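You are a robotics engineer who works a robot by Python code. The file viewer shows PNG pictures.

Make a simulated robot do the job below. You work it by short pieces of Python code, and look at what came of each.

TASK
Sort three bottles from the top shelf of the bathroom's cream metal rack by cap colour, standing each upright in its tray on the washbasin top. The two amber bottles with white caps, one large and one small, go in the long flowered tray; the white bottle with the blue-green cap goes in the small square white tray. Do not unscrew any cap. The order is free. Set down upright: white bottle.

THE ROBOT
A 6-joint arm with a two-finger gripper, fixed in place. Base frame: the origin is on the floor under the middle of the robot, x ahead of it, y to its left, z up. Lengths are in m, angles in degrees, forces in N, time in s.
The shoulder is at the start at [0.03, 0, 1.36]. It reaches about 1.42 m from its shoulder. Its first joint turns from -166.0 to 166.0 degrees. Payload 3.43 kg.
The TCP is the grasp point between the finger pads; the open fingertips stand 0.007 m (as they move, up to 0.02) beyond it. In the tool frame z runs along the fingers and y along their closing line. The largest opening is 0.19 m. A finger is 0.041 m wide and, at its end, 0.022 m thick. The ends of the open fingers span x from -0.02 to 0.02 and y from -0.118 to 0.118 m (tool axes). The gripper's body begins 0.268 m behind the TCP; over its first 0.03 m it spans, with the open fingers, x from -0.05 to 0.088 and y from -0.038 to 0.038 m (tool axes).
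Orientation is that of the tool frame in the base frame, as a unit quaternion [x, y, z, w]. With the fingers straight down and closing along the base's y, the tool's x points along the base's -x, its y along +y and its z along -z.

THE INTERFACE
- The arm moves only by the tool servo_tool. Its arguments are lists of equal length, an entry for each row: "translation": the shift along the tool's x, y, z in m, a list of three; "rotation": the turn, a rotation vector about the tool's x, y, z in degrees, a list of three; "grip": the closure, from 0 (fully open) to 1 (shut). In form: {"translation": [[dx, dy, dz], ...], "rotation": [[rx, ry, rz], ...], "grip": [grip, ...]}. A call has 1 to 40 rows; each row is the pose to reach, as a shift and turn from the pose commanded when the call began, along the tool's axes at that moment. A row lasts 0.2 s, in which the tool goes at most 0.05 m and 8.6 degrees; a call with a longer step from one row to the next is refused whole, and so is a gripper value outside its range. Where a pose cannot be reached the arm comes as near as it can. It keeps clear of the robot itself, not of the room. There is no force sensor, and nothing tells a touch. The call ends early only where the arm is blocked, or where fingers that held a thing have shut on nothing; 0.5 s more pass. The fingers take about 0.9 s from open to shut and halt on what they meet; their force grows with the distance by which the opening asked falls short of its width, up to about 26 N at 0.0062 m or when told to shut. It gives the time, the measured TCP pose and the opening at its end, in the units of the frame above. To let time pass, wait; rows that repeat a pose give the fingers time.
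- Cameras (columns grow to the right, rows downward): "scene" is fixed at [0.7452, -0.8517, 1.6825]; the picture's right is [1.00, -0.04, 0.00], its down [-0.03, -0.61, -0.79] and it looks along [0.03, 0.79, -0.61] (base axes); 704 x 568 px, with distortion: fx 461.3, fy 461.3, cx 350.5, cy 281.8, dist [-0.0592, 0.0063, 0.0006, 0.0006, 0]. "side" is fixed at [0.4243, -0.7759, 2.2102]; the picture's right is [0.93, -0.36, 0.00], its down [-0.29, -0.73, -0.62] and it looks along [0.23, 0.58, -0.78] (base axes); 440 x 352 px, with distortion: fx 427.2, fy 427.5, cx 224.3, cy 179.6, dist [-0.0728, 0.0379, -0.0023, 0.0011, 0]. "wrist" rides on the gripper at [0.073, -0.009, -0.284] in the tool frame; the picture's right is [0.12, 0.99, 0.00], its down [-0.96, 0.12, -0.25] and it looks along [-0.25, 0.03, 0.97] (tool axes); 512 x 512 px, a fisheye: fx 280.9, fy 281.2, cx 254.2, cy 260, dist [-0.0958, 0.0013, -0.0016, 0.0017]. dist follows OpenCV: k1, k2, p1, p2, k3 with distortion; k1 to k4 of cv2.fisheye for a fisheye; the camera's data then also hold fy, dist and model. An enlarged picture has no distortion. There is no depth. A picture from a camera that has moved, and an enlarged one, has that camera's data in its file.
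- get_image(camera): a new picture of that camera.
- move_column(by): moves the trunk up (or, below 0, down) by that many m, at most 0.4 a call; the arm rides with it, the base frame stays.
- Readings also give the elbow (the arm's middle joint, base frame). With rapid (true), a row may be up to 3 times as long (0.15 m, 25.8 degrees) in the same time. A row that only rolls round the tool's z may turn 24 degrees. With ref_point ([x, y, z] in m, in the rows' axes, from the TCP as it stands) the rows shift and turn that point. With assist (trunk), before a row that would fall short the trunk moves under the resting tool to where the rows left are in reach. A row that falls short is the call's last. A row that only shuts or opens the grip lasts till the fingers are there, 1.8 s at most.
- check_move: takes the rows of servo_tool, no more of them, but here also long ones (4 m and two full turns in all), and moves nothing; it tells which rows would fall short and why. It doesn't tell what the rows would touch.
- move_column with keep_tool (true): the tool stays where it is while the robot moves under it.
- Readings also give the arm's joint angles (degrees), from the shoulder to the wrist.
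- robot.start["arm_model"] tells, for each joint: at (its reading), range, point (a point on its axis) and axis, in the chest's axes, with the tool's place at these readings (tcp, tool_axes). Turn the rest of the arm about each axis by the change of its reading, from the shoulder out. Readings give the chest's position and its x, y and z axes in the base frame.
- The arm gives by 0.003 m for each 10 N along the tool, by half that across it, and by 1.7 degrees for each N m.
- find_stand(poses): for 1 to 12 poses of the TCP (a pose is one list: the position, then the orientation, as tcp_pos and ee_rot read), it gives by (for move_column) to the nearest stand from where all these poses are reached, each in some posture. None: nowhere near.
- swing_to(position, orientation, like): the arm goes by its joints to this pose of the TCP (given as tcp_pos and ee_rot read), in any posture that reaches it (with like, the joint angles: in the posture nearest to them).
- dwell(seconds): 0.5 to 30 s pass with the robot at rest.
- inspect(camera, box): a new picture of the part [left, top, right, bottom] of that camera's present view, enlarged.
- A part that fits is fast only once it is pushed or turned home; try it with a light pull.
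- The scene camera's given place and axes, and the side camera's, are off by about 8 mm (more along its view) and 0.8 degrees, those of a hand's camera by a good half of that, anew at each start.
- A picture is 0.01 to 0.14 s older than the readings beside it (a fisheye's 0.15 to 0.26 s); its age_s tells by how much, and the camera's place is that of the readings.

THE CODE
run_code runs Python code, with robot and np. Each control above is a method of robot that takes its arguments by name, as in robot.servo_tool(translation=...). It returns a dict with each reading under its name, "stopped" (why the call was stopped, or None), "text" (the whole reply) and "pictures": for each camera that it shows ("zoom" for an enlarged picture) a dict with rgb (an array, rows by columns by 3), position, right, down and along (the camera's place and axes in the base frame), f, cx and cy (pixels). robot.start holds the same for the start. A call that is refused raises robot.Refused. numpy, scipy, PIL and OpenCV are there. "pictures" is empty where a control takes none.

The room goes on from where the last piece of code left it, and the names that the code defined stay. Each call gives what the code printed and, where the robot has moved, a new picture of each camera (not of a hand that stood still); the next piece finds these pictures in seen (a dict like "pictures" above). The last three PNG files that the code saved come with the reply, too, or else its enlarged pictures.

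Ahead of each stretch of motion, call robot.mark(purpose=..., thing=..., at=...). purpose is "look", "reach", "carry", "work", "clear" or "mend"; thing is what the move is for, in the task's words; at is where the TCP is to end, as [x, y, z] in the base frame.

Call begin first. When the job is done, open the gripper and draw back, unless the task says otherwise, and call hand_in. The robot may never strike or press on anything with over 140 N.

Request:
begin()

```text
The code runs in /workdir/runs/start0.
time: 0.0
tcp_pos: [0.4668, 0.4143, 1.3942]
ee_rot: [0.0, 1.0, 0.0, 0.0]
width: 0.1901
joint angles: [-43.4, 13.7, 0.0, 94.6, 0.0, 71.7, 43.4]
elbow: [0.1589, 0.1221, 1.9007]
trunk travel left (down, up): [-0.337, 0.103]
chest position: [0.0008, 0.0002, 1.3588]
chest axes: [[1.0, 0.0002, -0.0005], [-0.0002, 1.0, -0.0001], [0.0005, 0.0001, 1.0]]
at 0 s; pictures: scene, wrist, side
```

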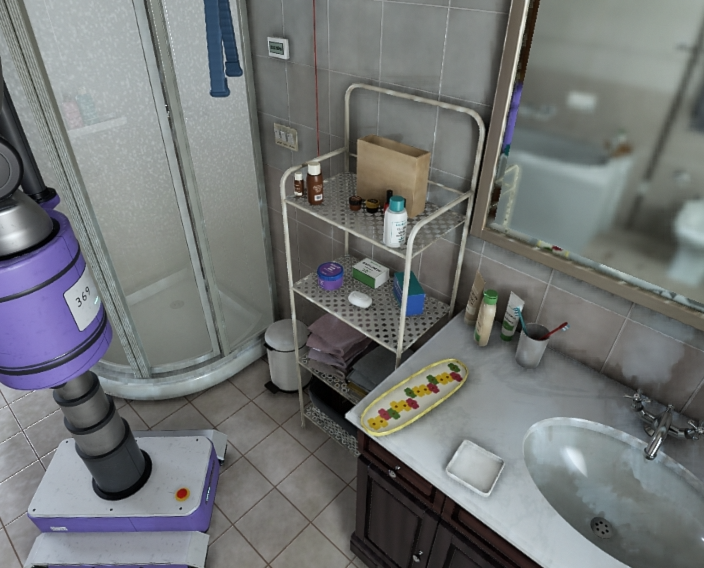

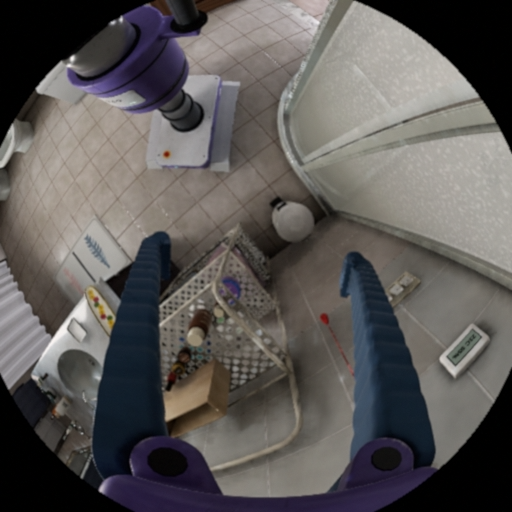

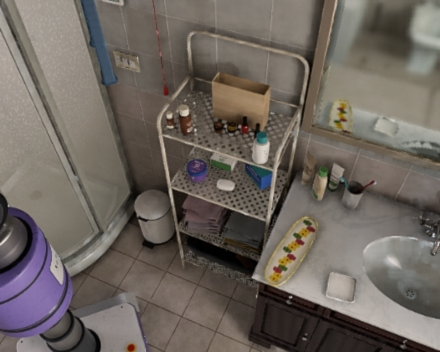

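```python
from PIL import Image
import cv2
print(robot.start.keys())
print(robot.start['arm_model'])
for k,v in robot.start['pictures'].items():
    print(k,{a:b for a,b in v.items() if a!='rgb'})
Z={}
def zoom(name,cam,box):
    r=robot.inspect(camera=cam,box=box)
    p=r['pictures']['zoom']; Z[name]=p
    Image.fromarray(p['rgb']).save(name+'.png')
    print(name,p['rgb'].shape,{a:b for a,b in p.items() if a!='rgb'})
    return p
zoom('s1','scene',[270,110,450,290])
zoom('d1','side',[150,55,300,205])
zoom('w1','wrist',[150,260,310,420])
```

```text
dict_keys(['stopped', 'text', 'time', 'tcp_pos', 'ee_rot', 'width', 'joint angles', 'elbow', 'trunk travel left (down, up)', 'chest position', 'chest axes', 'pictures', 'arm_model'])
{'at': [-43.44, 13.7, 0.0, 94.6, 0.0, 71.69, 43.42], 'range': [[-164.0, 164.0], [-84.0, 118.0], [0.0, 0.0], [2.0, 147.0], [-164.0, 164.0], [-115.0, 115.0], [-172.0, 172.0]], 'point': [[0.0294, -0.0001, -0.1765], [0.0293, -0.0001, 0.0015], [0.0586, 0.0277, 0.1677], [0.1588, 0.1228, 0.5447], [0.2639, 0.2223, 0.5443], [0.4656, 0.4132, 0.4526], [0.4656, 0.4132, 0.3826]], 'axis': [[0.0005, 0.0001, -1.0], [-0.6876, 0.7261, -0.0003], [0.0, 0.0, 0.0], [-0.6876, 0.7261, -0.0003], [0.6895, 0.6528, -0.3136], [-0.6876, 0.7261, -0.0003], [0.0007, 0.0002, -1.0]], 'slides': [False, False, False, False, False, False, False], 'tcp': [0.4658, 0.4133, 0.0376], 'tool_axes': [[-1.0, -0.0003, -0.0007], [-0.0003, 1.0, 0.0002], [0.0007, 0.0002, -1.0]]}
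scene {'position': array([ 0.7452, -0.8517,  1.6825]), 'right': array([ 0.999, -0.044,  0.   ]), 'down': array([-0.0269, -0.6113, -0.7909]), 'along': array([ 0.0348,  0.7902, -0.6119]), 'f': 461.3, 'cx': 350.5, 'cy': 281.8, 'fy': 461.3, 'dist': array([-0.0592,  0.0063,  0.0006,  0.0006,  0.    ]), 'model': 'radial', 'age_s': 0.089}
wrist {'position': array([0.3954, 0.405 , 1.6758]), 'right': array([-1.181e-01,  9.930e-01,  9.000e-04]), 'down': array([0.9622, 0.1142, 0.2473]), 'along': array([ 0.2454,  0.0301, -0.969 ]), 'f': 280.9, 'cx': 254.2, 'cy': 260.0, 'fy': 281.2, 'dist': array([-0.0958,  0.0013, -0.0016,  0.0017]), 'model': 'fisheye', 'age_s': 0.166}
side {'position': array([ 0.4243, -0.7759,  2.2102]), 'right': array([ 0.9315, -0.3637,  0.    ]), 'down': array([-0.2854, -0.7309, -0.6199]), 'along': array([ 0.2255,  0.5774, -0.7847]), 'f': 427.2, 'cx': 224.3, 'cy': 179.6, 'fy': 427.5, 'dist': array([-0.0728,  0.0379, -0.0023,  0.0011,  0.    ]), 'model': 'radial', 'age_s': 0.07}
s1 (570, 704, 3) {'position': array([ 0.7452, -0.8517,  1.6825]), 'right': array([ 0.999, -0.044,  0.   ]), 'down': array([-0.0269, -0.6113, -0.7909]), 'along': array([ 0.0348,  0.7902, -0.6119]), 'f': 1443.4, 'cx': 321.9, 'cy': 543.7, 'age_s': 0.089}
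d1 (351, 440, 3) {'position': array([ 0.4243, -0.7759,  2.2102]), 'right': array([ 0.9315, -0.3637,  0.    ]), 'down': array([-0.2854, -0.7309, -0.6199]), 'along': array([ 0.2255,  0.5774, -0.7847]), 'f': 993.9, 'cx': 218.5, 'cy': 291.3, 'age_s': 0.07}
w1 (512, 512, 3) {'position': array([0.3954, 0.405 , 1.6758]), 'right': array([-1.181e-01,  9.930e-01,  9.000e-04]), 'down': array([0.9622, 0.1142, 0.2473]), 'along': array([ 0.2454,  0.0301, -0.969 ]), 'f': 705.6, 'cx': 338.5, 'cy': -0.2, 'age_s': 0.166}
at 0 s; pictures: s1.png, d1.png, w1.png
```

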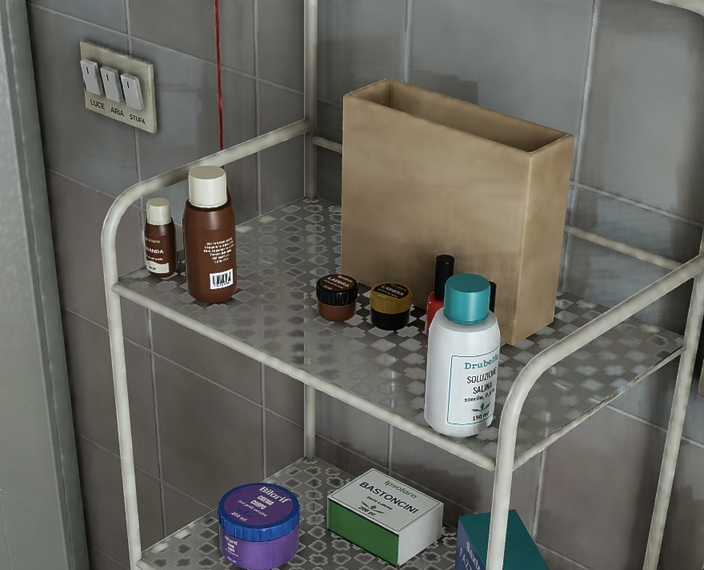

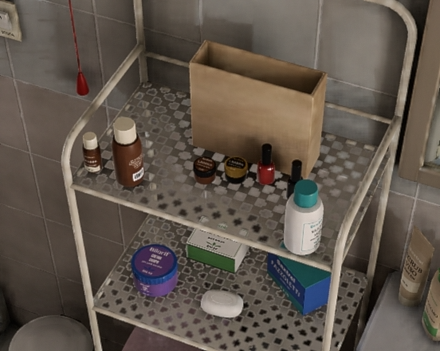

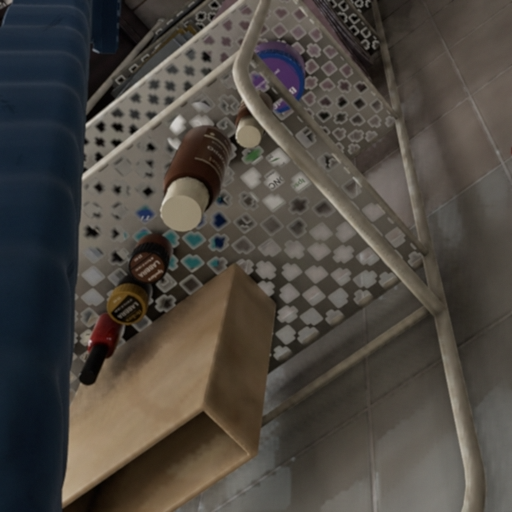

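```python
zoom('s2','scene',[270,145,350,215])
zoom('d2','side',[150,90,210,145])
zoom('w2','wrist',[175,280,245,350])
```

```text
s2 (570, 704, 3) {'position': array([ 0.7452, -0.8517,  1.6825]), 'right': array([ 0.999, -0.044,  0.   ]), 'down': array([-0.0269, -0.6113, -0.7909]), 'along': array([ 0.0348,  0.7902, -0.6119]), 'f': 3702.9, 'cx': 679.8, 'cy': 1106.7, 'age_s': 0.089}
d2 (351, 440, 3) {'position': array([ 0.4243, -0.7759,  2.2102]), 'right': array([ 0.9315, -0.3637,  0.    ]), 'down': array([-0.2854, -0.7309, -0.6199]), 'along': array([ 0.2255,  0.5774, -0.7847]), 'f': 2710.2, 'cx': 502.2, 'cy': 569.9, 'age_s': 0.07}
w2 (512, 512, 3) {'position': array([0.3954, 0.405 , 1.6758]), 'right': array([-1.181e-01,  9.930e-01,  9.000e-04]), 'down': array([0.9622, 0.1142, 0.2473]), 'along': array([ 0.2454,  0.0301, -0.969 ]), 'f': 1850.1, 'cx': 569.4, 'cy': -132.5, 'age_s': 0.166}
at 0 s; pictures: s2.png, d2.png, w2.png
```

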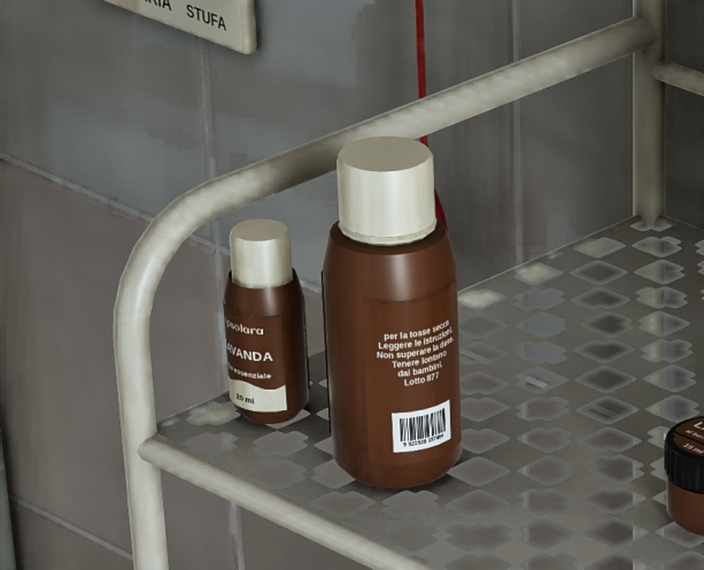

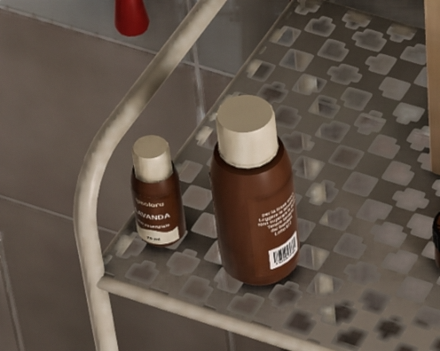

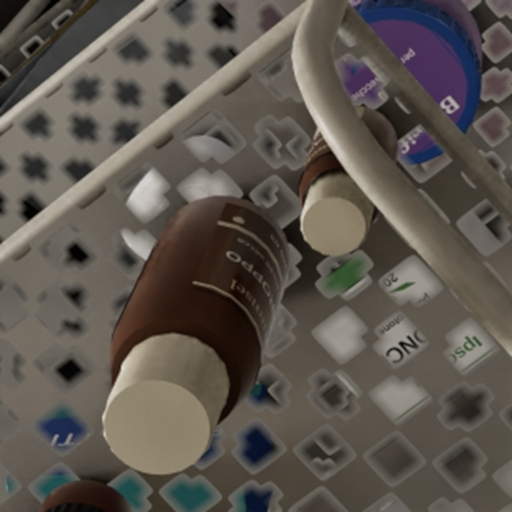

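```python
zoom('s3','scene',[335,340,535,505])
zoom('d3','side',[245,205,370,310])
zoom('w3','wrist',[40,270,130,360])
```

```text
s3 (570, 704, 3) {'position': array([ 0.7452, -0.8517,  1.6825]), 'right': array([ 0.999, -0.044,  0.   ]), 'down': array([-0.0269, -0.6113, -0.7909]), 'along': array([ 0.0348,  0.7902, -0.6119]), 'f': 1546.3, 'cx': 62.4, 'cy': -195.4, 'age_s': 0.089}
d3 (351, 440, 3) {'position': array([ 0.4243, -0.7759,  2.2102]), 'right': array([ 0.9315, -0.3637,  0.    ]), 'down': array([-0.2854, -0.7309, -0.6199]), 'along': array([ 0.2255,  0.5774, -0.7847]), 'f': 1399.7, 'cx': -56.1, 'cy': -83.4, 'age_s': 0.07}
w3 (512, 512, 3) {'position': array([0.3954, 0.405 , 1.6758]), 'right': array([-1.181e-01,  9.930e-01,  9.000e-04]), 'down': array([0.9622, 0.1142, 0.2473]), 'along': array([ 0.2454,  0.0301, -0.969 ]), 'f': 742.2, 'cx': 871.5, 'cy': 38.1, 'age_s': 0.166}
at 0 s; pictures: s3.png, d3.png, w3.png
```

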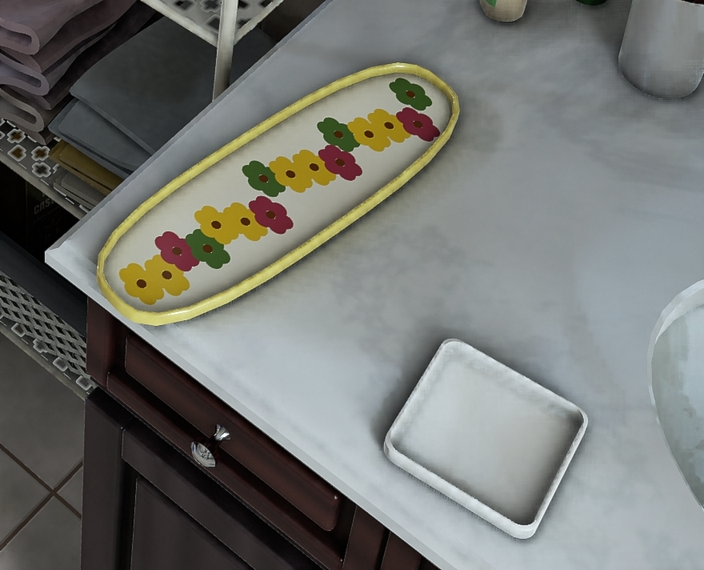

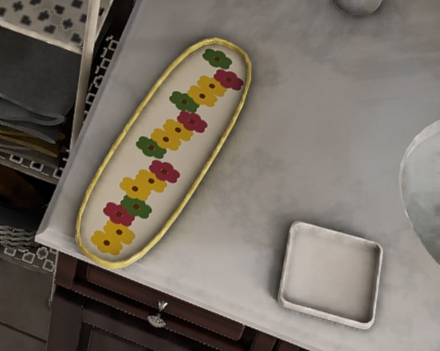

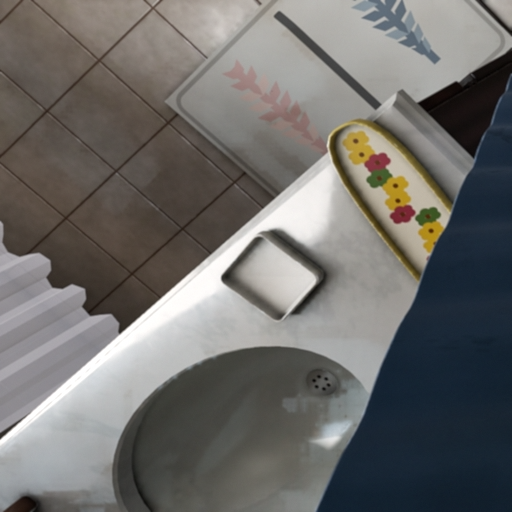

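```python
zoom('s4','scene',[355,185,445,260])
zoom('d4','side',[230,115,300,175])
zoom('s5','scene',[160,0,290,110])
```

```text
s4 (570, 704, 3) {'position': array([ 0.7452, -0.8517,  1.6825]), 'right': array([ 0.999, -0.044,  0.   ]), 'down': array([-0.0269, -0.6113, -0.7909]), 'along': array([ 0.0348,  0.7902, -0.6119]), 'f': 3479.6, 'cx': -23.0, 'cy': 734.1, 'age_s': 0.089}
d4 (351, 440, 3) {'position': array([ 0.4243, -0.7759,  2.2102]), 'right': array([ 0.9315, -0.3637,  0.    ]), 'down': array([-0.2854, -0.7309, -0.6199]), 'along': array([ 0.2255,  0.5774, -0.7847]), 'f': 2494.4, 'cx': -18.4, 'cy': 377.6, 'age_s': 0.07}
s5 (570, 704, 3) {'position': array([ 0.7452, -0.8517,  1.6825]), 'right': array([ 0.999, -0.044,  0.   ]), 'down': array([-0.0269, -0.6113, -0.7909]), 'along': array([ 0.0348,  0.7902, -0.6119]), 'f': 2221.2, 'cx': 974.2, 'cy': 1405.1, 'age_s': 0.089}
at 0 s; pictures: s4.png, d4.png, s5.png
```

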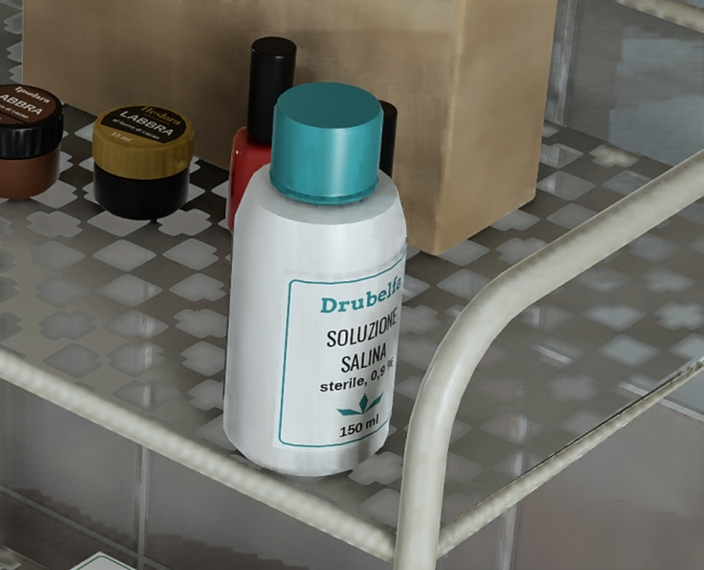

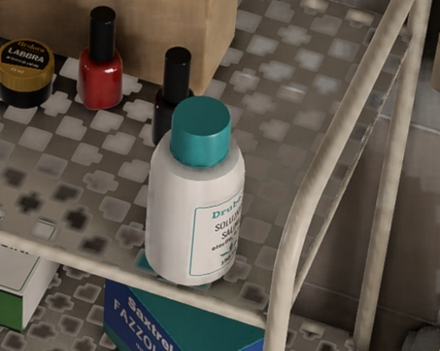

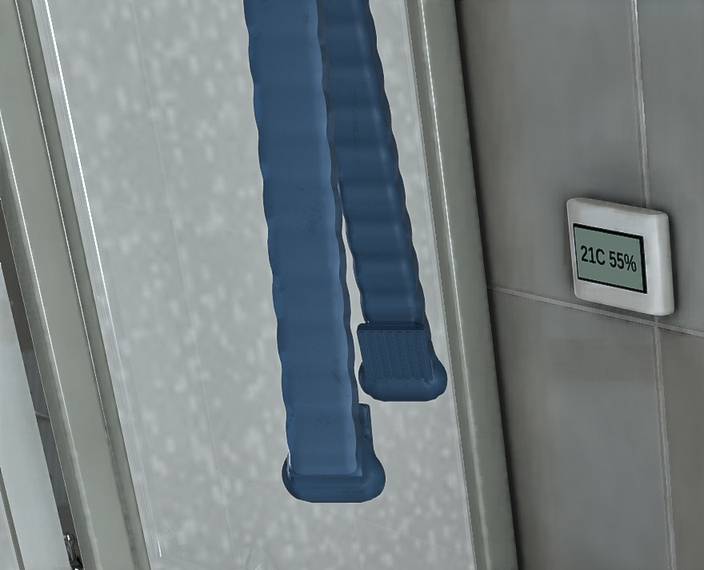

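```python
def ray(p,uv):
    d=p['along']+p['right']*(uv[0]-p['cx'])/p['f']+p['down']*(uv[1]-p['cy'])/p['f']
    return p['position'],d/np.linalg.norm(d)
def tri(obs,ZZ=None):
    ZZ=ZZ or Z
    A=np.zeros((3,3));b=np.zeros(3);rs=[]
    for n,uv in obs.items():
        o,d=ray(ZZ[n],uv);M=np.eye(3)-np.outer(d,d);A+=M;b+=M@o;rs.append((o,M))
    x=np.linalg.solve(A,b)
    return x,[round(float(np.linalg.norm(M@(x-o)))*1000,1) for o,M in rs]
F={}
F['Lcap']={'s2':(385,155),'d2':(245,113),'w2':(157,427)}
F['Scap']={'s2':(259,230),'d2':(151,146),'w2':(334,226)}
F['Wcap']={'s4':(328,105),'d4':(202,117)}
s=[(141,284),(167,275),(177,251),(208,248),(216,225),(245,221),(271,215),(263,179),(291,174),(314,167),(340,162),(338,134),(368,134),(389,125),(418,124),(410,94)]
d=[(106,243),(119,234),(119,214),(136,206),(135,188),(151,181),(164,171),(151,147),(166,139),(178,130),(192,121),(184,102),(203,96),(213,87),(228,79),(217,59)]
w=[(355,142),(361,154),(378,163),(379,178),(397,186),(398,200),(403,215),(428,217),(432,232)]
for i in range(16):
    F['fl%d'%i]={'s3':s[i],'d3':d[i]}
    if i<9:F['fl%d'%i]['w3']=w[i]
F['boxFL']={'s1':(343,96),'d1':(190,60),'w1':(203,408)}
F['boxBL']={'s1':(386,79),'d1':(206,40),'w1':(257,457)}
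F['boxBR']={'s1':(574,135),'d1':(327,73)}
F['boxFR']={'s1':(531,155),'d1':(311,97)}
F['lip1']={'s1':(337,282),'d1':(205,163),'w1':(148,267)}
F['lip2']={'s1':(390,292),'d1':(236,163),'w1':(125,310)}
F['nailR']={'s4':(273,45),'d4':(103,13),'w1':(87,380)}
F['ctr']={'s3':(46,252),'d3':(36,236),'w3':(400,91)}
for k,v in F.items():
    x,e=tri(v);print(k,x.round(4),e)
zoom('s6','scene',[20,400,240,568])
zoom('d6','side',[20,260,150,352])
zoom('w6','wrist',[135,70,255,190])
```

```text
Lcap [0.7011 0.3211 1.1861] [7.3, 6.8, 2.7]
Scap [0.6542 0.3637 1.1402] [6.6, 6.9, 2.0]
Wcap [0.8998 0.1071 1.184 ] [5.3, 5.3]
fl0 [ 0.8338 -0.2151  0.7773] [7.8, 2.4, 5.5]
fl1 [ 0.8517 -0.2092  0.7762] [6.7, 2.4, 4.3]
fl2 [ 0.8617 -0.1881  0.7755] [8.0, 3.3, 4.7]
fl3 [ 0.8832 -0.187   0.7764] [7.8, 3.7, 4.1]
fl4 [ 0.8925 -0.1656  0.774 ] [8.7, 3.9, 4.8]
fl5 [ 0.9129 -0.1644  0.775 ] [8.1, 3.9, 4.2]
fl6 [ 0.933  -0.1586  0.7746] [9.0, 3.7, 5.4]
fl7 [ 0.9324 -0.1258  0.7744] [9.5, 4.4, 5.1]
fl8 [ 0.9541 -0.1217  0.7734] [9.5, 3.9, 5.7]
fl9 [ 0.9691 -0.1182  0.7746] [6.8, 6.8]
fl10 [ 0.99   -0.1128  0.7728] [7.3, 7.3]
fl11 [ 0.9935 -0.0861  0.7725] [7.1, 7.1]
fl12 [ 1.0164 -0.0885  0.7747] [8.0, 8.0]
fl13 [ 1.0333 -0.0819  0.7759] [7.5, 7.5]
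fl14 [ 1.0588 -0.0742  0.7669] [7.8, 7.8]
fl15 [ 1.0592 -0.045   0.7682] [8.0, 8.0]
boxFL [0.8213 0.3573 1.2417] [12.2, 8.5, 5.5]
boxBL [0.8624 0.3999 1.2393] [11.7, 6.4, 6.3]
boxBR [1.0072 0.2781 1.2275] [6.7, 6.7]
boxFR [0.9641 0.2386 1.2267] [5.0, 5.0]
lip1 [0.8124 0.2789 1.1025] [8.5, 7.0, 2.7]
lip2 [0.858  0.26   1.1034] [10.3, 7.0, 4.5]
nailR [0.9006 0.2398 1.1444] [10.0, 5.9, 5.1]
ctr [ 0.7693 -0.1697  0.7536] [6.7, 3.8, 2.9]
s6 (570, 704, 3) {'position': array([ 0.7452, -0.8517,  1.6825]), 'right': array([ 0.999, -0.044,  0.   ]), 'down': array([-0.0269, -0.6113, -0.7909]), 'along': array([ 0.0348,  0.7902, -0.6119]), 'f': 1364.2, 'cx': 1033.2, 'cy': -335.0, 'age_s': 0.089}
d6 (351, 440, 3) {'position': array([ 0.4243, -0.7759,  2.2102]), 'right': array([ 0.9315, -0.3637,  0.    ]), 'down': array([-0.2854, -0.7309, -0.6199]), 'along': array([ 0.2255,  0.5774, -0.7847]), 'f': 1389.1, 'cx': 682.9, 'cy': -244.7, 'age_s': 0.07}
w6 (512, 512, 3) {'position': array([0.3954, 0.405 , 1.6758]), 'right': array([-1.181e-01,  9.930e-01,  9.000e-04]), 'down': array([0.9622, 0.1142, 0.2473]), 'along': array([ 0.2454,  0.0301, -0.969 ]), 'f': 707.7, 'cx': 472.1, 'cy': 692.8, 'age_s': 0.166}
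at 0 s; pictures: s6.png, d6.png, w6.png
```

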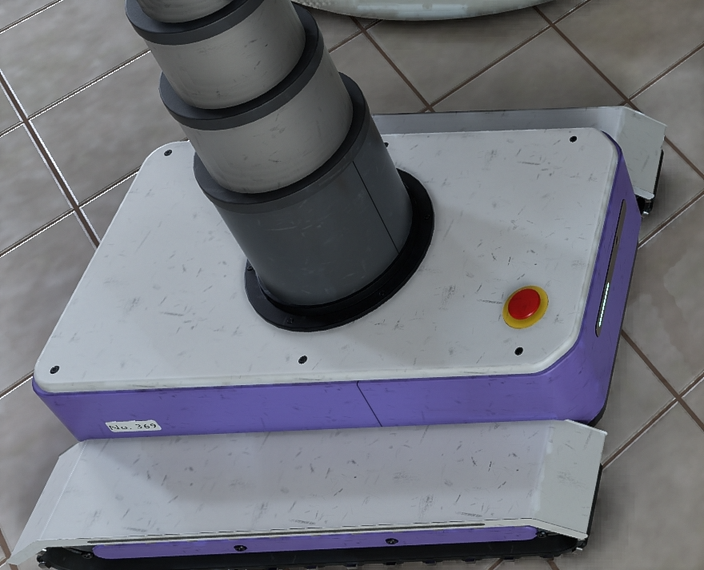

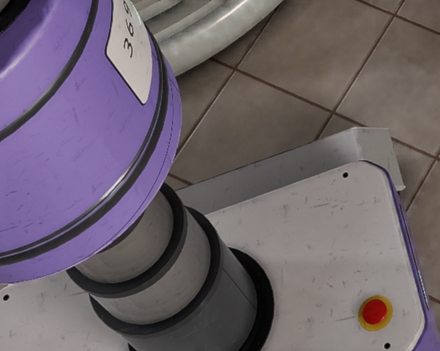

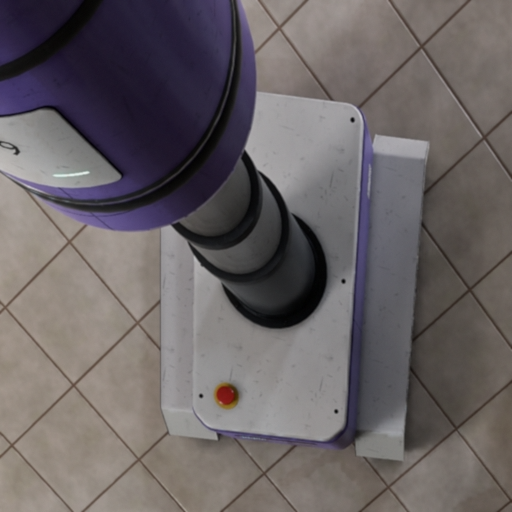

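```python
zoom('d7','side',[70,0,190,100])
zoom('w7','wrist',[310,240,500,400])
zoom('s7','scene',[200,20,360,160])
```

```text
d7 (351, 440, 3) {'position': array([ 0.4243, -0.7759,  2.2102]), 'right': array([ 0.9315, -0.3637,  0.    ]), 'down': array([-0.2854, -0.7309, -0.6199]), 'along': array([ 0.2255,  0.5774, -0.7847]), 'f': 1458.0, 'cx': 547.0, 'cy': 622.6, 'age_s': 0.07}
w7 (512, 512, 3) {'position': array([0.3954, 0.405 , 1.6758]), 'right': array([-1.181e-01,  9.930e-01,  9.000e-04]), 'down': array([0.9622, 0.1142, 0.2473]), 'along': array([ 0.2454,  0.0301, -0.969 ]), 'f': 226.4, 'cx': 26.2, 'cy': 26.2, 'age_s': 0.166}
s7 (570, 704, 3) {'position': array([ 0.7452, -0.8517,  1.6825]), 'right': array([ 0.999, -0.044,  0.   ]), 'down': array([-0.0269, -0.6113, -0.7909]), 'along': array([ 0.0348,  0.7902, -0.6119]), 'f': 1790.7, 'cx': 633.5, 'cy': 1044.4, 'age_s': 0.089}
at 0 s; pictures: d7.png, w7.png, s7.png
```

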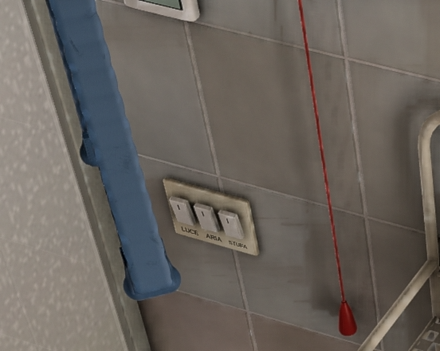

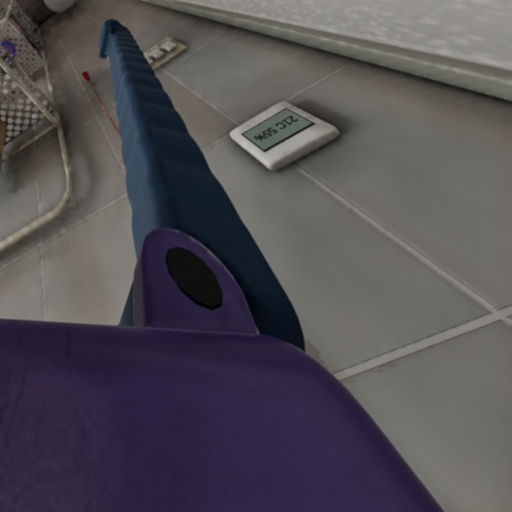

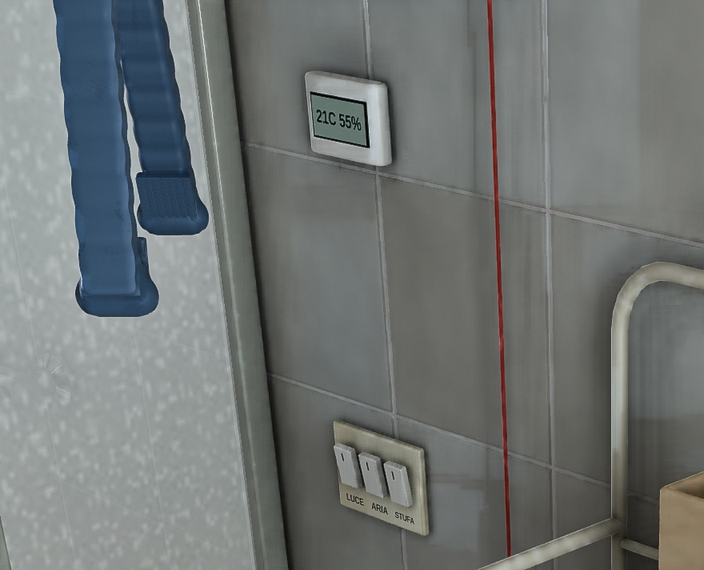

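```python
zoom('w8','wrist',[125,220,195,290])
zoom('w9','wrist',[320,240,390,310])
zoom('w10','wrist',[180,120,320,260])
def onz(n,uv,z,ZZ=None):
    ZZ=ZZ or Z
    o,d=ray(ZZ[n],uv);return o+d*(z-o[2])/d[2]
for n,l in {'s6':[(552,26),(363,31),(628,100),(679,397),(76,208),(25,121)],'d6':[(334,111),(235,68),(395,15)],'w6':[(422,47),(484,139),(279,28),(69,241),(138,323),(74,386),(6,307),(469,289),(457,428),(139,460),(264,473),(11,445),(386,485)]}.items():
    for uv in l: print(n,uv,onz(n,uv,0).round(3))
```

```text
w8 (512, 512, 3) {'position': array([0.3954, 0.405 , 1.6758]), 'right': array([-1.181e-01,  9.930e-01,  9.000e-04]), 'down': array([0.9622, 0.1142, 0.2473]), 'along': array([ 0.2454,  0.0301, -0.969 ]), 'f': 1717.0, 'cx': 880.9, 'cy': 290.4, 'age_s': 0.166}
w9 (512, 512, 3) {'position': array([0.3954, 0.405 , 1.6758]), 'right': array([-1.181e-01,  9.930e-01,  9.000e-04]), 'down': array([0.9622, 0.1142, 0.2473]), 'along': array([ 0.2454,  0.0301, -0.969 ]), 'f': 1657.4, 'cx': -398.0, 'cy': 154.7, 'age_s': 0.166}
w10 (512, 512, 3) {'position': array([0.3954, 0.405 , 1.6758]), 'right': array([-1.181e-01,  9.930e-01,  9.000e-04]), 'down': array([0.9622, 0.1142, 0.2473]), 'along': array([ 0.2454,  0.0301, -0.969 ]), 'f': 880.4, 'cx': 272.0, 'cy': 511.8, 'age_s': 0.166}
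s6 (552, 26) [0.08  0.468 0.   ]
s6 (363, 31) [-0.2    0.471  0.   ]
s6 (628, 100) [0.218 0.333 0.   ]
s6 (679, 397) [ 0.357 -0.083  0.   ]
s6 (76, 208) [-0.484  0.197  0.   ]
s6 (25, 121) [-0.623  0.336  0.   ]
d6 (334, 111) [0.233 0.352 0.   ]
d6 (235, 68) [0.092 0.492 0.   ]
d6 (395, 15) [0.373 0.491 0.   ]
w6 (422, 47) [-0.48   0.202  0.   ]
w6 (484, 139) [-0.339  0.344  0.   ]
w6 (279, 28) [-0.478 -0.081  0.   ]
w6 (69, 241) [-0.053 -0.499  0.   ]
w6 (138, 323) [ 0.088 -0.355  0.   ]
w6 (74, 386) [ 0.232 -0.495  0.   ]
w6 (6, 307) [ 0.09  -0.636  0.   ]
w6 (469, 289) [-0.062  0.346  0.   ]
w6 (457, 428) [0.218 0.352 0.   ]
w6 (139, 460) [ 0.371 -0.352  0.   ]
w6 (264, 473) [ 0.365 -0.071  0.   ]
w6 (11, 445) [ 0.372 -0.637  0.   ]
w6 (386, 485) [0.359 0.205 0.   ]
at 0 s; pictures: w8.png, w9.png, w10.png
```

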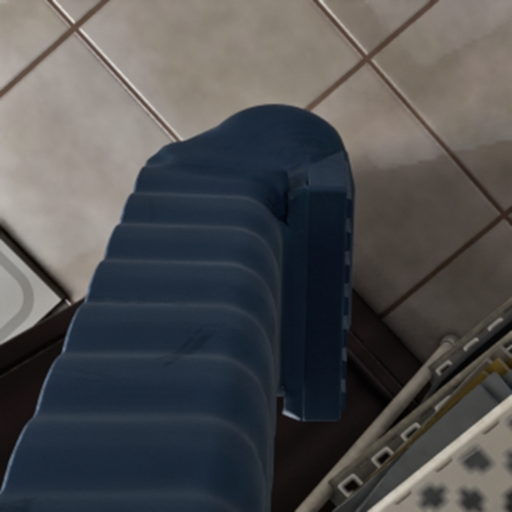

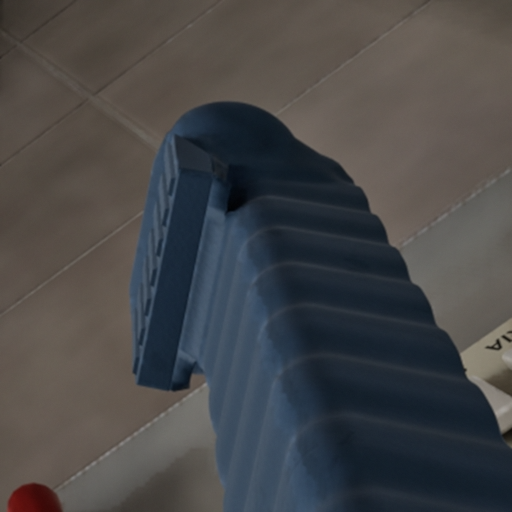

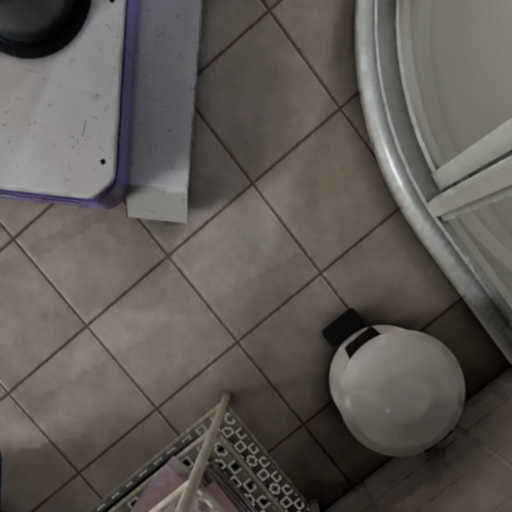

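```python
from scipy.optimize import least_squares
from scipy.spatial.transform import Rotation as Rot
floor={'s6':[(552,26),(363,31),(628,100),(679,397),(76,208),(25,121)],'d6':[(334,111),(235,68),(395,15)],'w6':[(422,47),(484,139),(279,28),(69,241),(138,323),(74,386),(6,307),(469,289),(457,428),(139,460),(264,473),(11,445),(386,485)],
 'w10':[(253,183),(341,108),(168,255),(322,273),(237,341),(86,324),(157,408),(13,238),(304,424),(269,9)],'w8':[(367,59),(74,28),(507,214)],'w3':[(101,62),(43,113),(91,174),(52,303),(6,262)]}
screws={'s6':[((168,153),(-1,1)),((573,139),(1,1)),((54,370),(-1,-1)),((303,359),(0,-1)),((519,351),(1,-1))],
 'd6':[((345,175),(1,1)),((387,346),(1,-1)),((6,297),(-1,1))],
 'w6':[((352,120),(-1,1)),((343,281),(0,1)),((336,411),(1,1)),((201,396),(1,-1))]}
F['estop']={'s6':(524,301),'d6':(374,310),'w6':(225,394)}
g0=np.array([0.22,0.347]);
def gi(p):
    q=p[:2]-g0; a=np.radians(45.5)
    u=np.array([q@[np.cos(a),np.sin(a)],q@[-np.sin(a),np.cos(a)]])/0.2
    return np.round(u),u
FL=[]
for n,l in floor.items():
    for uv in l:
        i,u=gi(onz(n,uv,0))
        if np.abs(i-u).max()<0.15: FL.append((n,uv,i))
        else: print('drop',n,uv,u)
T0=np.array(robot.start['tcp_pos']);R0=Rot.from_quat(robot.start['ee_rot']).as_matrix()
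def camid(n): return {'s':0,'d':1,'w':2}[n[0]]
def corr(p,c):
    R=np.stack([p['right'],p['down'],p['along']],1)
    U,_,Vt=np.linalg.svd(R);R=U@Vt
    R2=R@Rot.from_rotvec(c[3:6]).as_matrix()
    q=dict(p);q['position']=p['position']+R@c[:3];q['right'],q['down'],q['along']=R2.T
    return q
def proj(p,X):
    d=np.asarray(X)-p['position'];z=d@p['along']
    return np.stack([p['cx']+p['f']*(d@p['right'])/z,p['cy']+p['f']*(d@p['down'])/z],-1)
# fingertip observations: (pic, uv, tool-frame point, pose, sigma px)
TIPS=[('s5',(334,501),(0,-0.106,0.007),(T0,R0),4),('s5',(403,400),(0,0.106,0.007),(T0,R0),4),('d7',(153,293),(0,-0.106,0.007),(T0,R0),5)]
def BA(verbose=True):
    keys=list(F)
    X0=np.concatenate([tri(F[k])[0] for k in keys])
    x0=np.concatenate([np.zeros(18),[0.22,0.347,np.radians(45.5),0.2],[0.23,0.14,0.3],[0.018,0.096,-0.04,0.018,0.096,-0.005],X0])
    def res(x,detail=False):
        C=x[:18].reshape(3,6);ZZ={n:corr(p,C[camid(n)]) for n,p in Z.items()}
        r=[];D={}
        for i,sc in enumerate([1,1,0.55]):
            r+=list(C[i,:3]/(np.array([0.005,0.005,0.008])*sc))+list(C[i,3:]/(np.radians(0.5)*sc))
        gx,gy,a,pt=x[18:22]
        for n,uv,i in FL:
            P=[gx+pt*(i[0]*np.cos(a)-i[1]*np.sin(a)),gy+pt*(i[0]*np.sin(a)+i[1]*np.cos(a)),0]
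            e=proj(ZZ[n],P)-uv;r+=list(e/1.2);D[('floor',n,uv)]=e
        for n,l in screws.items():
            for uv,s in l:
                e=proj(ZZ[n],[s[0]*x[22],s[1]*x[23],x[24]])-uv;r+=list(e/1.0);D[('screw',n,uv)]=e
        for n,uv,pt,(T,R),sg in TIPS:
            e=proj(ZZ[n],T+R@np.array(pt))-uv;r+=list(e/sg);D[('tip',n,uv)]=e
        # pad corners seen by wrist camera (symmetric)
        for q,(ul,ur) in zip((x[25:28],x[28:31]),(((341,420),(137,384)),((346,151),(174,134)))):
            e=proj(ZZ['w8'],T0+R0@(q*[1,-1,1]))-ul;r+=list(e/8);D[('pad',ul)]=e
            e=proj(ZZ['w9'],T0+R0@q)-ur;r+=list(e/8);D[('pad',ur)]=e
            r+=[(q[1]-0.096)/0.002,(q[0]-0.018)/0.004]
        for j,k in enumerate(keys):
            P=x[31+3*j:34+3*j]
            for n,uv in F[k].items():
                e=proj(ZZ[n],P)-uv;r+=list(e/max(1.0,Z[n]['f']/2000));D[(k,n)]=e
        fz=np.array([x[33+3*j] for j,k in enumerate(keys) if k.startswith('fl')]);r+=list((fz-fz.mean())/0.0005)
        if detail:return ZZ,D
        return np.array(r)
    s=least_squares(res,x0,loss='soft_l1',f_scale=2,x_scale=0.01)
    ZZ,D=res(s.x,True)
    P={k:s.x[31+3*j:34+3*j] for j,k in enumerate(keys)}
    C=s.x[:18].reshape(3,6)
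    if verbose:
        print('cost',s.cost);print((C[:,:3]*1000).round(1),np.degrees(C[:,3:]).round(2));print(s.x[18:31].round(4))
        for k,e in D.items():
            if np.linalg.norm(e)>2.5:print(k,e.round(1))
        for k in P:print(k,P[k].round(4))
    return C,ZZ,P
C,ZZ,P=BA()
```

```text
drop w3 (91, 174) [ -2.13149745 -10.25815831]
drop w3 (52, 303) [ -1.33917294 -12.12804305]
cost 132.50654611221012
[[ -8.2   0.9 -22.1]
 [  2.9  -3.6  -3.8]
 [ -5.5   1.2  -3.1]] [[ 0.87  0.31 -0.54]
 [-0.05 -0.35 -0.04]
 [ 0.03  0.16  0.51]]
[ 0.2189  0.3548  0.7889  0.1994  0.239   0.1276  0.2411 -0.0296  0.0932
 -0.0123  0.0133  0.0958 -0.0008]
('floor', 'w6', (386, 485)) [2.7 2.1]
('floor', 'w8', (507, 214)) [-2.8  0.8]
('floor', 'w3', (101, 62)) [-2.6 -1.4]
('floor', 'w3', (43, 113)) [ 3.3 -1.7]
('floor', 'w3', (6, 262)) [10.3  1.9]
('screw', 's6', (303, 359)) [-13.9   0.9]
('screw', 'w6', (343, 281)) [-0.1 -8.9]
('tip', 's5', (334, 501)) [-2.6 -2.8]
('tip', 's5', (403, 400)) [-2.5 -2. ]
('tip', 'd7', (153, 293)) [-2.1 -1.4]
('pad', (341, 420)) [-4.2 -5.3]
('pad', (346, 151)) [ 4.1 -2.6]
('pad', (174, 134)) [4.5 0.9]
Lcap [0.693  0.3167 1.2053]
Scap [0.6468 0.3585 1.1608]
Wcap [0.8897 0.0919 1.2118]
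fl0 [ 0.829  -0.2132  0.7855]
fl1 [ 0.8472 -0.2071  0.7854]
fl2 [ 0.8568 -0.1864  0.7853]
fl3 [ 0.8787 -0.185   0.7855]
fl4 [ 0.8872 -0.1643  0.7852]
fl5 [ 0.9081 -0.1626  0.7854]
fl6 [ 0.928  -0.1572  0.7854]
fl7 [ 0.9272 -0.1244  0.7854]
fl8 [ 0.9487 -0.1205  0.7854]
fl9 [ 0.9669 -0.1148  0.7854]
fl10 [ 0.9873 -0.1104  0.7854]
fl11 [ 0.9907 -0.0836  0.7854]
fl12 [ 1.0142 -0.0844  0.7854]
fl13 [ 1.0318 -0.0767  0.7855]
fl14 [ 1.0544 -0.0752  0.7854]
fl15 [ 1.0551 -0.0447  0.7854]
boxFL [0.8118 0.3506 1.261 ]
boxBL [0.8521 0.3924 1.2601]
boxBR [0.9924 0.2522 1.2618]
boxFR [0.9512 0.2145 1.2602]
lip1 [0.8041 0.2754 1.1212]
lip2 [0.8497 0.2565 1.1216]
nailR [0.892  0.2365 1.1623]
ctr [ 0.7646 -0.1675  0.763 ]
estop [ 0.2329 -0.0773  0.25  ]
at 0 s; pictures: none, as the robot has not moved
```

```python
FL=[f for f in FL if not (f[0]=='w3')]
def BA(verbose=True):
    keys=list(F)
    X0=np.concatenate([tri(F[k])[0] for k in keys])
    x0=np.concatenate([np.zeros(18),[0.22,0.347,np.radians(45.5),0.2],[0.23,0.14,0.3],[0.016,0.096,-0.03,0,0,0],X0])
    def res(x,detail=False):
        C=x[:18].reshape(3,6);ZZ={n:corr(p,C[camid(n)]) for n,p in Z.items()}
        r=[];D={}
        for i,sc in enumerate([1,1,0.55]):
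            r+=list(C[i,:3]/(np.array([0.005,0.005,0.008])*sc))+list(C[i,3:]/(np.radians(0.5)*sc))
        gx,gy,a,pt=x[18:22]
        for n,uv,i in FL:
            P=[gx+pt*(i[0]*np.cos(a)-i[1]*np.sin(a)),gy+pt*(i[0]*np.sin(a)+i[1]*np.cos(a)),0]
            e=proj(ZZ[n],P)-uv;r+=list(e/1.2);D[('floor',n,uv)]=e
        for n,l in screws.items():
            for uv,s in l:
                e=proj(ZZ[n],[s[0]*x[22]+(x[28] if s[0] else x[29]),s[1]*x[23],x[24]])-uv;r+=list(e/1.0);D[('screw',n,uv)]=e
        for n,uv,pt,(T,R),sg in TIPS:
            e=proj(ZZ[n],T+R@np.array(pt))-uv;r+=list(e/sg);D[('tip',n,uv)]=e
        q=x[25:28]
        for n,uv,s in (('w8',(341,420),(-1,-1,1)),('w8',(347,192),(1,-1,1)),('w9',(137,384),(-1,1,1)),('w9',(179,170),(1,1,1))):
            e=proj(ZZ[n],T0+R0@(q*s))-uv;r+=list(e/3);D[('pad',uv)]=e
        r+=[(q[1]-0.096)/0.001,x[30]/0.01]
        for j,k in enumerate(keys):
            P=x[31+3*j:34+3*j]
            for n,uv in F[k].items():
                e=proj(ZZ[n],P)-uv;r+=list(e/max(1.0,Z[n]['f']/2000));D[(k,n)]=e
        fz=np.array([x[33+3*j] for j,k in enumerate(keys) if k.startswith('fl')]);r+=list((fz-fz.mean())/0.0005)
        if detail:return ZZ,D
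        return np.array(r)
    s=least_squares(res,x0,loss='soft_l1',f_scale=2,x_scale=0.01)
    ZZ,D=res(s.x,True)
    P={k:s.x[31+3*j:34+3*j] for j,k in enumerate(keys)}
    C=s.x[:18].reshape(3,6)
    if verbose:
        print('cost',s.cost);print((C[:,:3]*1000).round(1),np.degrees(C[:,3:]).round(2));print(s.x[18:31].round(4))
        for k,e in D.items():
            if np.linalg.norm(e)>2.5:print(k,e.round(1))
        for k in P:print(k,P[k].round(4))
    return C,ZZ,P
C,ZZ,P=BA()
```

```text
cost 62.03266531238952
[[-12.7   1.8 -23.9]
 [  2.   -1.1  -8.4]
 [ -3.6  -4.5  -7.3]] [[ 0.81  0.23 -0.33]
 [-0.1  -0.5   0.13]
 [ 0.12  0.07  0.62]]
[ 0.2085  0.354   0.7876  0.1998  0.2398  0.1281  0.2396  0.0187  0.089
 -0.0259 -0.0121  0.0033  0.    ]
('floor', 'w6', (386, 485)) [2.7 1.9]
('floor', 'w8', (507, 214)) [-2.5  0.5]
('tip', 's5', (334, 501)) [ 7.1 -2.9]
('tip', 's5', (403, 400)) [ 5.4 -2.3]
('tip', 'd7', (153, 293)) [ 3.4 -2.9]
('pad', (341, 420)) [-1.6 -2.1]
('pad', (347, 192)) [ 0.  -3.1]
Lcap [0.6876 0.3159 1.2042]
Scap [0.6411 0.3581 1.1595]
Wcap [0.8843 0.0896 1.2108]
fl0 [ 0.8215 -0.2161  0.785 ]
fl1 [ 0.8397 -0.21    0.785 ]
fl2 [ 0.8493 -0.1893  0.7849]
fl3 [ 0.8712 -0.188   0.785 ]
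fl4 [ 0.8798 -0.1673  0.7847]
fl5 [ 0.9007 -0.1656  0.7849]
fl6 [ 0.9205 -0.1604  0.7849]
fl7 [ 0.9198 -0.1275  0.7849]
fl8 [ 0.9413 -0.1236  0.7848]
fl9 [ 0.9594 -0.1181  0.7849]
fl10 [ 0.9799 -0.1138  0.7849]
fl11 [ 0.9833 -0.087   0.7849]
fl12 [ 1.0067 -0.0879  0.7849]
fl13 [ 1.0243 -0.0802  0.785 ]
fl14 [ 1.0468 -0.0788  0.7848]
fl15 [ 1.0476 -0.0484  0.7849]
boxFL [0.8072 0.3499 1.2599]
boxBL [0.8478 0.3918 1.2588]
boxBR [0.9876 0.2506 1.26  ]
boxFR [0.9463 0.2128 1.2586]
lip1 [0.7987 0.2741 1.1199]
lip2 [0.8443 0.2549 1.1203]
nailR [0.8868 0.2347 1.161 ]
ctr [ 0.757  -0.1702  0.7627]
estop [ 0.2227 -0.0787  0.2497]
at 0 s; pictures: none, as the robot has not moved
```

```python
import inspect as _i
F['nailB']={'d4':(178,53),'s4':(377,108)}
del F['nailB']
F['cord']={'d7':(347,326),'w9':(35,505)}
del F['cord']
src_fix=True
def BA(verbose=True,extra=None):
    keys=list(F)
    X0=np.concatenate([tri(F[k])[0] for k in keys])
    x0=np.concatenate([np.zeros(18),[0.22,0.347,np.radians(45.5),0.2],[0.23,0.14,0.3],[0.016,0.09,-0.03,0,0,0],X0])
    def res(x,detail=False):
        C=x[:18].reshape(3,6);ZZ={n:corr(p,C[camid(n)]) for n,p in Z.items()}
        r=[];D={}
        for i,sc in enumerate([1,1,0.55]):
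            pr=np.r_[C[i,:3]/(np.array([0.005,0.005,0.012])*sc),C[i,3:]/(np.radians(0.5)*sc)]
            r+=list(np.tile(pr/2,4))
        gx,gy,a,pt=x[18:22]
        for n,uv,i in FL:
            P=[gx+pt*(i[0]*np.cos(a)-i[1]*np.sin(a)),gy+pt*(i[0]*np.sin(a)+i[1]*np.cos(a)),0]
            e=proj(ZZ[n],P)-uv;r+=list(e/1.2);D[('floor',n,uv)]=e
        for n,l in screws.items():
            for uv,s in l:
                e=proj(ZZ[n],[s[0]*x[22]+(x[28] if s[0] else x[29]),s[1]*x[23],x[24]])-uv;r+=list(e/1.0);D[('screw',n,uv)]=e
        for n,uv,pt,(T,R),sg in TIPS:
            e=proj(ZZ[n],T+R@np.array(pt))-uv;r+=list(e/sg);D[('tip',n,uv)]=e
        q=x[25:28]
        for n,uv,s in (('w8',(341,420),(-1,-1,1)),('w8',(347,192),(1,-1,1)),('w9',(137,384),(-1,1,1)),('w9',(179,170),(1,1,1))):
            e=proj(ZZ[n],T0+R0@(q*s))-uv;r+=list(e/3);D[('pad',uv)]=e
        r+=[(q[1]-0.089)/0.003,x[30]/0.01]
        for j,k in enumerate(keys):
            P=x[31+3*j:34+3*j]
            for n,uv in F[k].items():
                e=proj(ZZ[n],P)-uv;r+=list(e/max(1.0,Z[n]['f']/(2000 if n[0]!='w' else 800)));D[(k,n)]=e
        fz=np.array([x[33+3*j] for j,k in enumerate(keys) if k.startswith('fl')]);r+=list((fz-fz.mean())/0.0005)
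        if detail:return ZZ,D
        return np.array(r)
    s=least_squares(res,x0,loss='soft_l1',f_scale=2,x_scale=0.01)
    ZZ,D=res(s.x,True)
    P={k:s.x[31+3*j:34+3*j] for j,k in enumerate(keys)}
    C=s.x[:18].reshape(3,6)
    cov=np.linalg.pinv(s.jac.T@s.jac);sd=np.sqrt(np.diag(cov))
    if verbose:
        print('cost',s.cost);print((C[:,:3]*1000).round(1),np.degrees(C[:,3:]).round(2));print(s.x[18:31].round(4))
        for k,e in D.items():
            if np.linalg.norm(e)>2.5:print(k,e.round(1))
        for j,k in enumerate(keys):
            if not k.startswith('fl') or k in('fl0','fl8','fl15'):print(k,P[k].round(4),(sd[31+3*j:34+3*j]*1000).round(1))
    return C,ZZ,P
C,ZZ,P=BA()
U=np.array([1,-1,0])/2**.5;V=np.array([1,1,0])/2**.5;EZ=np.array([0,0,1.])
def uvz(p):return np.array([p@U,p@V,p[2]])
def W(u,v,z):return u*U+v*V+z*EZ
def show(name,obs):
    x,e=tri(obs,ZZ);print(name,x.round(4),'uvz',uvz(x).round(4),e);return x
for k in('Lcap','Scap','Wcap','boxFL','boxFR','lip1','lip2','nailR'):print(k,uvz(P[k]).round(4))
show('FLjunction',{'s2':(139,447),'d2':(97,282)})
show('FRjunction',{'s4':(416,556),'d4':(279,323)})
show('BLrail',{'s1':(311,125),'d1':(135,17),'w1':(438,309)})
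show('BRrail',{'s1':(708,262),'d1':(399,119)})
show('cord',{'d7':(347,326),'w9':(35,508)})
show('nailB',{'d4':(178,53),'s4':(376,108)})
sq=[show('sq',o) for o in ({'s3':(449,339),'d3':(293,223),'w3':(326,274)},{'s3':(587,416),'d3':(381,249),'w3':(280,320)},{'s3':(528,530),'d3':(371,325),'w3':(221,279)},{'s3':(385,445),'d3':(279,302),'w3':(263,232)})]
print(np.mean(sq,0))
```

```text
cost 44.71838966789749
[[ -9.6   2.4 -25.2]
 [  3.4  -2.4  -9.3]
 [ -3.1  -0.3  -5.4]] [[ 0.84  0.26 -0.36]
 [-0.09 -0.43  0.12]
 [ 0.14  0.03  0.63]]
[ 0.2128  0.3538  0.7873  0.1997  0.2399  0.1282  0.2391  0.0176  0.0837
 -0.0405 -0.0083  0.0072 -0.    ]
('floor', 'w6', (386, 485)) [2.7 1.9]
('floor', 'w8', (507, 214)) [-2.5  0.7]
Lcap [0.6914 0.3167 1.2046] [1.4 0.8 1.4]
Scap [0.6448 0.3587 1.16  ] [1.4 0.8 1.4]
Wcap [0.8882 0.0904 1.2109] [1.7 2.3 2. ]
fl0 [ 0.8254 -0.216   0.7845] [1.9 1.5 1.7]
fl8 [ 0.9454 -0.1234  0.7843] [1.9 1.6 1.7]
fl15 [ 1.052  -0.0479  0.7844] [2.1 1.8 1.7]
boxFL [0.8107 0.3506 1.2602] [1.6 1.  1.7]
boxBL [0.8512 0.3924 1.2591] [1.7 1.  1.6]
boxBR [0.9915 0.2513 1.2605] [2.1 4.1 2.5]
boxFR [0.9502 0.2136 1.259 ] [2.1 4.7 2.7]
lip1 [0.8023 0.2748 1.1201] [1.6 1.1 1.6]
lip2 [0.848  0.2556 1.1204] [1.7 1.2 1.6]
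nailR [0.8906 0.2355 1.1612] [1.6 1.2 1.6]
ctr [ 0.7609 -0.1701  0.7621] [1.9 1.5 1.9]
estop [ 0.2267 -0.0787  0.2491] [2.5 1.3 2.7]
Lcap [0.2649 0.7128 1.2046]
Scap [0.2023 0.7095 1.16  ]
Wcap [0.5641 0.6919 1.2109]
boxFL [0.3253 0.8211 1.2602]
boxFR [0.5208 0.8229 1.259 ]
lip1 [0.373  0.7616 1.1201]
lip2 [0.4189 0.7804 1.1204]
nailR [0.4632 0.7963 1.1612]
FLjunction [0.5982 0.3388 1.0866] uvz [0.1835 0.6625 1.0866] [0.2, 0.2]
FRjunction [0.9172 0.0278 1.0863] uvz [0.6289 0.6683 1.0863] [0.4, 0.4]
BLrail [0.7852 0.5407 1.1801] uvz [0.1729 0.9375 1.1801] [18.1, 30.4, 15.7]
BRrail [1.1064 0.2131 1.1645] uvz [0.6317 0.933  1.1645] [1.7, 1.7]
cord [0.6944 0.6244 1.0276] uvz [0.0495 0.9326 1.0276] [0.4, 0.4]
nailB [0.92   0.1883 1.1601] uvz [0.5174 0.7837 1.1601] [0.4, 0.4]
sq [ 1.0279 -0.2685  0.7834] uvz [0.9167 0.537  0.7834] [1.9, 1.2, 2.6]
sq [ 1.1009 -0.3318  0.7888] uvz [1.013  0.5439 0.7888] [2.2, 1.3, 1.5]
sq [ 1.0431 -0.4035  0.7901] uvz [1.0229 0.4523 0.7901] [0.4, 0.7, 0.5]
sq [ 0.9684 -0.3442  0.7865] uvz [0.9281 0.4414 0.7865] [1.2, 1.1, 0.2]
[ 1.03507376 -0.33697595  0.78718587]
at 0 s; pictures: none, as the robot has not moved
```

```python
def railpts(u0,v0,yaw,zr,rb,n=40):
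    a=np.linspace(0,np.pi/2,n)
    vz=np.r_[np.c_[np.zeros(n),np.linspace(0.95,zr-rb,n)],np.c_[rb-rb*np.cos(a),zr-rb+rb*np.sin(a)],np.c_[np.linspace(rb,0.265,n),np.full(n,zr)]]
    return np.array([W(u0-np.sin(yaw)*v,v0+np.cos(yaw)*v,z) for v,z in vz])
def pd(poly,q):
    a,b=poly[:-1],poly[1:];ab=b-a;t=np.clip(((q-a)*ab).sum(1)/np.maximum((ab*ab).sum(1),1e-12),0,1)
    return np.linalg.norm(a+ab*t[:,None]-q,axis=1).min()
obsL={'s2':[(620,42),(500,88),(300,163),(210,201),(160,245),(132,320),(140,440),(150,550)],'d2':[(205,12),(160,72),(118,125),(88,190),(96,280),(106,340)],'w2':[(322,30),(315,70),(345,135),(420,225),(500,316)],'w1':[(350,214),(420,290)]}
obsR={'s4':[(680,186),(560,257),(490,306),(445,370),(424,450),(416,550)],'d4':[(398,12),(360,85),(315,170),(289,240),(279,323)]}
def rr(x):
    r=[]
    for obs,u0,v0 in((obsL,x[0],x[1]),(obsR,x[0]+x[5]*np.cos(x[2]),x[1]+x[5]*np.sin(x[2]))):
        pts=railpts(u0,v0,x[2],x[3],x[4])
        for n,l in obs.items():
            pp=proj(ZZ[n],pts)
            r+=[pd(pp,np.array(q)) for q in l]
    return np.array(r)
s=least_squares(rr,[0.1835,0.6625,0.01,1.17,0.05,0.445],x_scale=0.01);rk=s.x;print(rk.round(4),rr(rk).round(1))
RL=railpts(rk[0],rk[1],rk[2],rk[3],rk[4]);RR=railpts(rk[0]+rk[5]*np.cos(rk[2]),rk[1]+rk[5]*np.sin(rk[2]),rk[2],rk[3],rk[4])
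def dia(n,px,X):
    p=ZZ[n];d=X-p['position'];z=d@p['along'];return px*z/p['f']/np.sqrt(1+((d@p['right'])/z)**2)
print('tube',dia('s2',35,RL[40]),'L',dia('s2',131,P['Lcap']-[0,0,.06]),dia('s2',97,P['Lcap']),'S',dia('s2',79,P['Scap']-[0,0,.04]),dia('s2',60,P['Scap']),'W',dia('s4',172,P['Wcap']-[0,0,.07]),dia('s4',109,P['Wcap']))
def circ(c,r,z):
    a=np.linspace(0,2*np.pi,60);return np.c_[c[0]+r*np.cos(a),c[1]+r*np.sin(a),np.full(60,z)]
def overlay(p,curves,name,scale=1):
    im=cv2.resize(np.ascontiguousarray(p['rgb']),None,fx=scale,fy=scale,interpolation=cv2.INTER_CUBIC)
    for c in curves:
        pp=(proj(p,c)+0.5)*scale-0.5
        cv2.polylines(im,[np.round(pp*16).astype(np.int32)],False,(0,255,0),1,cv2.LINE_AA,4)
    Image.fromarray(im).save(name+'.png')
zs=1.091
cur=[RL,RR,circ(P['Lcap'],0.0158,P['Lcap'][2]),circ(P['Lcap'],0.019,zs),circ(P['Lcap'],0.022,1.157),circ(P['Lcap'],0.019,1.175),
 circ(P['Scap'],0.0103,P['Scap'][2]),circ(P['Scap'],0.012,zs),circ(P['Scap'],0.014,1.128),circ(P['Scap'],0.012,1.14),
 circ(P['Wcap'],0.0165,P['Wcap'][2]),circ(P['Wcap'],0.024,zs),circ(P['Wcap'],0.027,1.163),circ(P['Wcap'],0.023,1.182)]
overlay(ZZ['s2'],cur,'o1',1.5);overlay(ZZ['s4'],cur,'o2',1.5);overlay(ZZ['w2'],cur,'o3',1.5)
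```

```text
[1.7970e-01 6.6750e-01 9.0000e-04 1.1651e+00 3.8800e-02 4.4790e-01] [1.6 0.7 2.4 0.2 1.8 1.  2.2 1.8 0.7 1.6 0.6 0.  0.8 1.4 2.5 0.1 0.7 0.2
 1.4 1.1 0.3 1.6 1.5 0.  1.2 0.4 2.4 1.8 0.5 3.9 2.1 2.8]
tube 0.012242220521760593 L 0.04512705249712414 0.03246945563867847 S 0.028110668919150216 0.020959043028184073 W 0.05454722589923893 0.033243795308701356
at 0 s; pictures: o1.png, o2.png, o3.png
```

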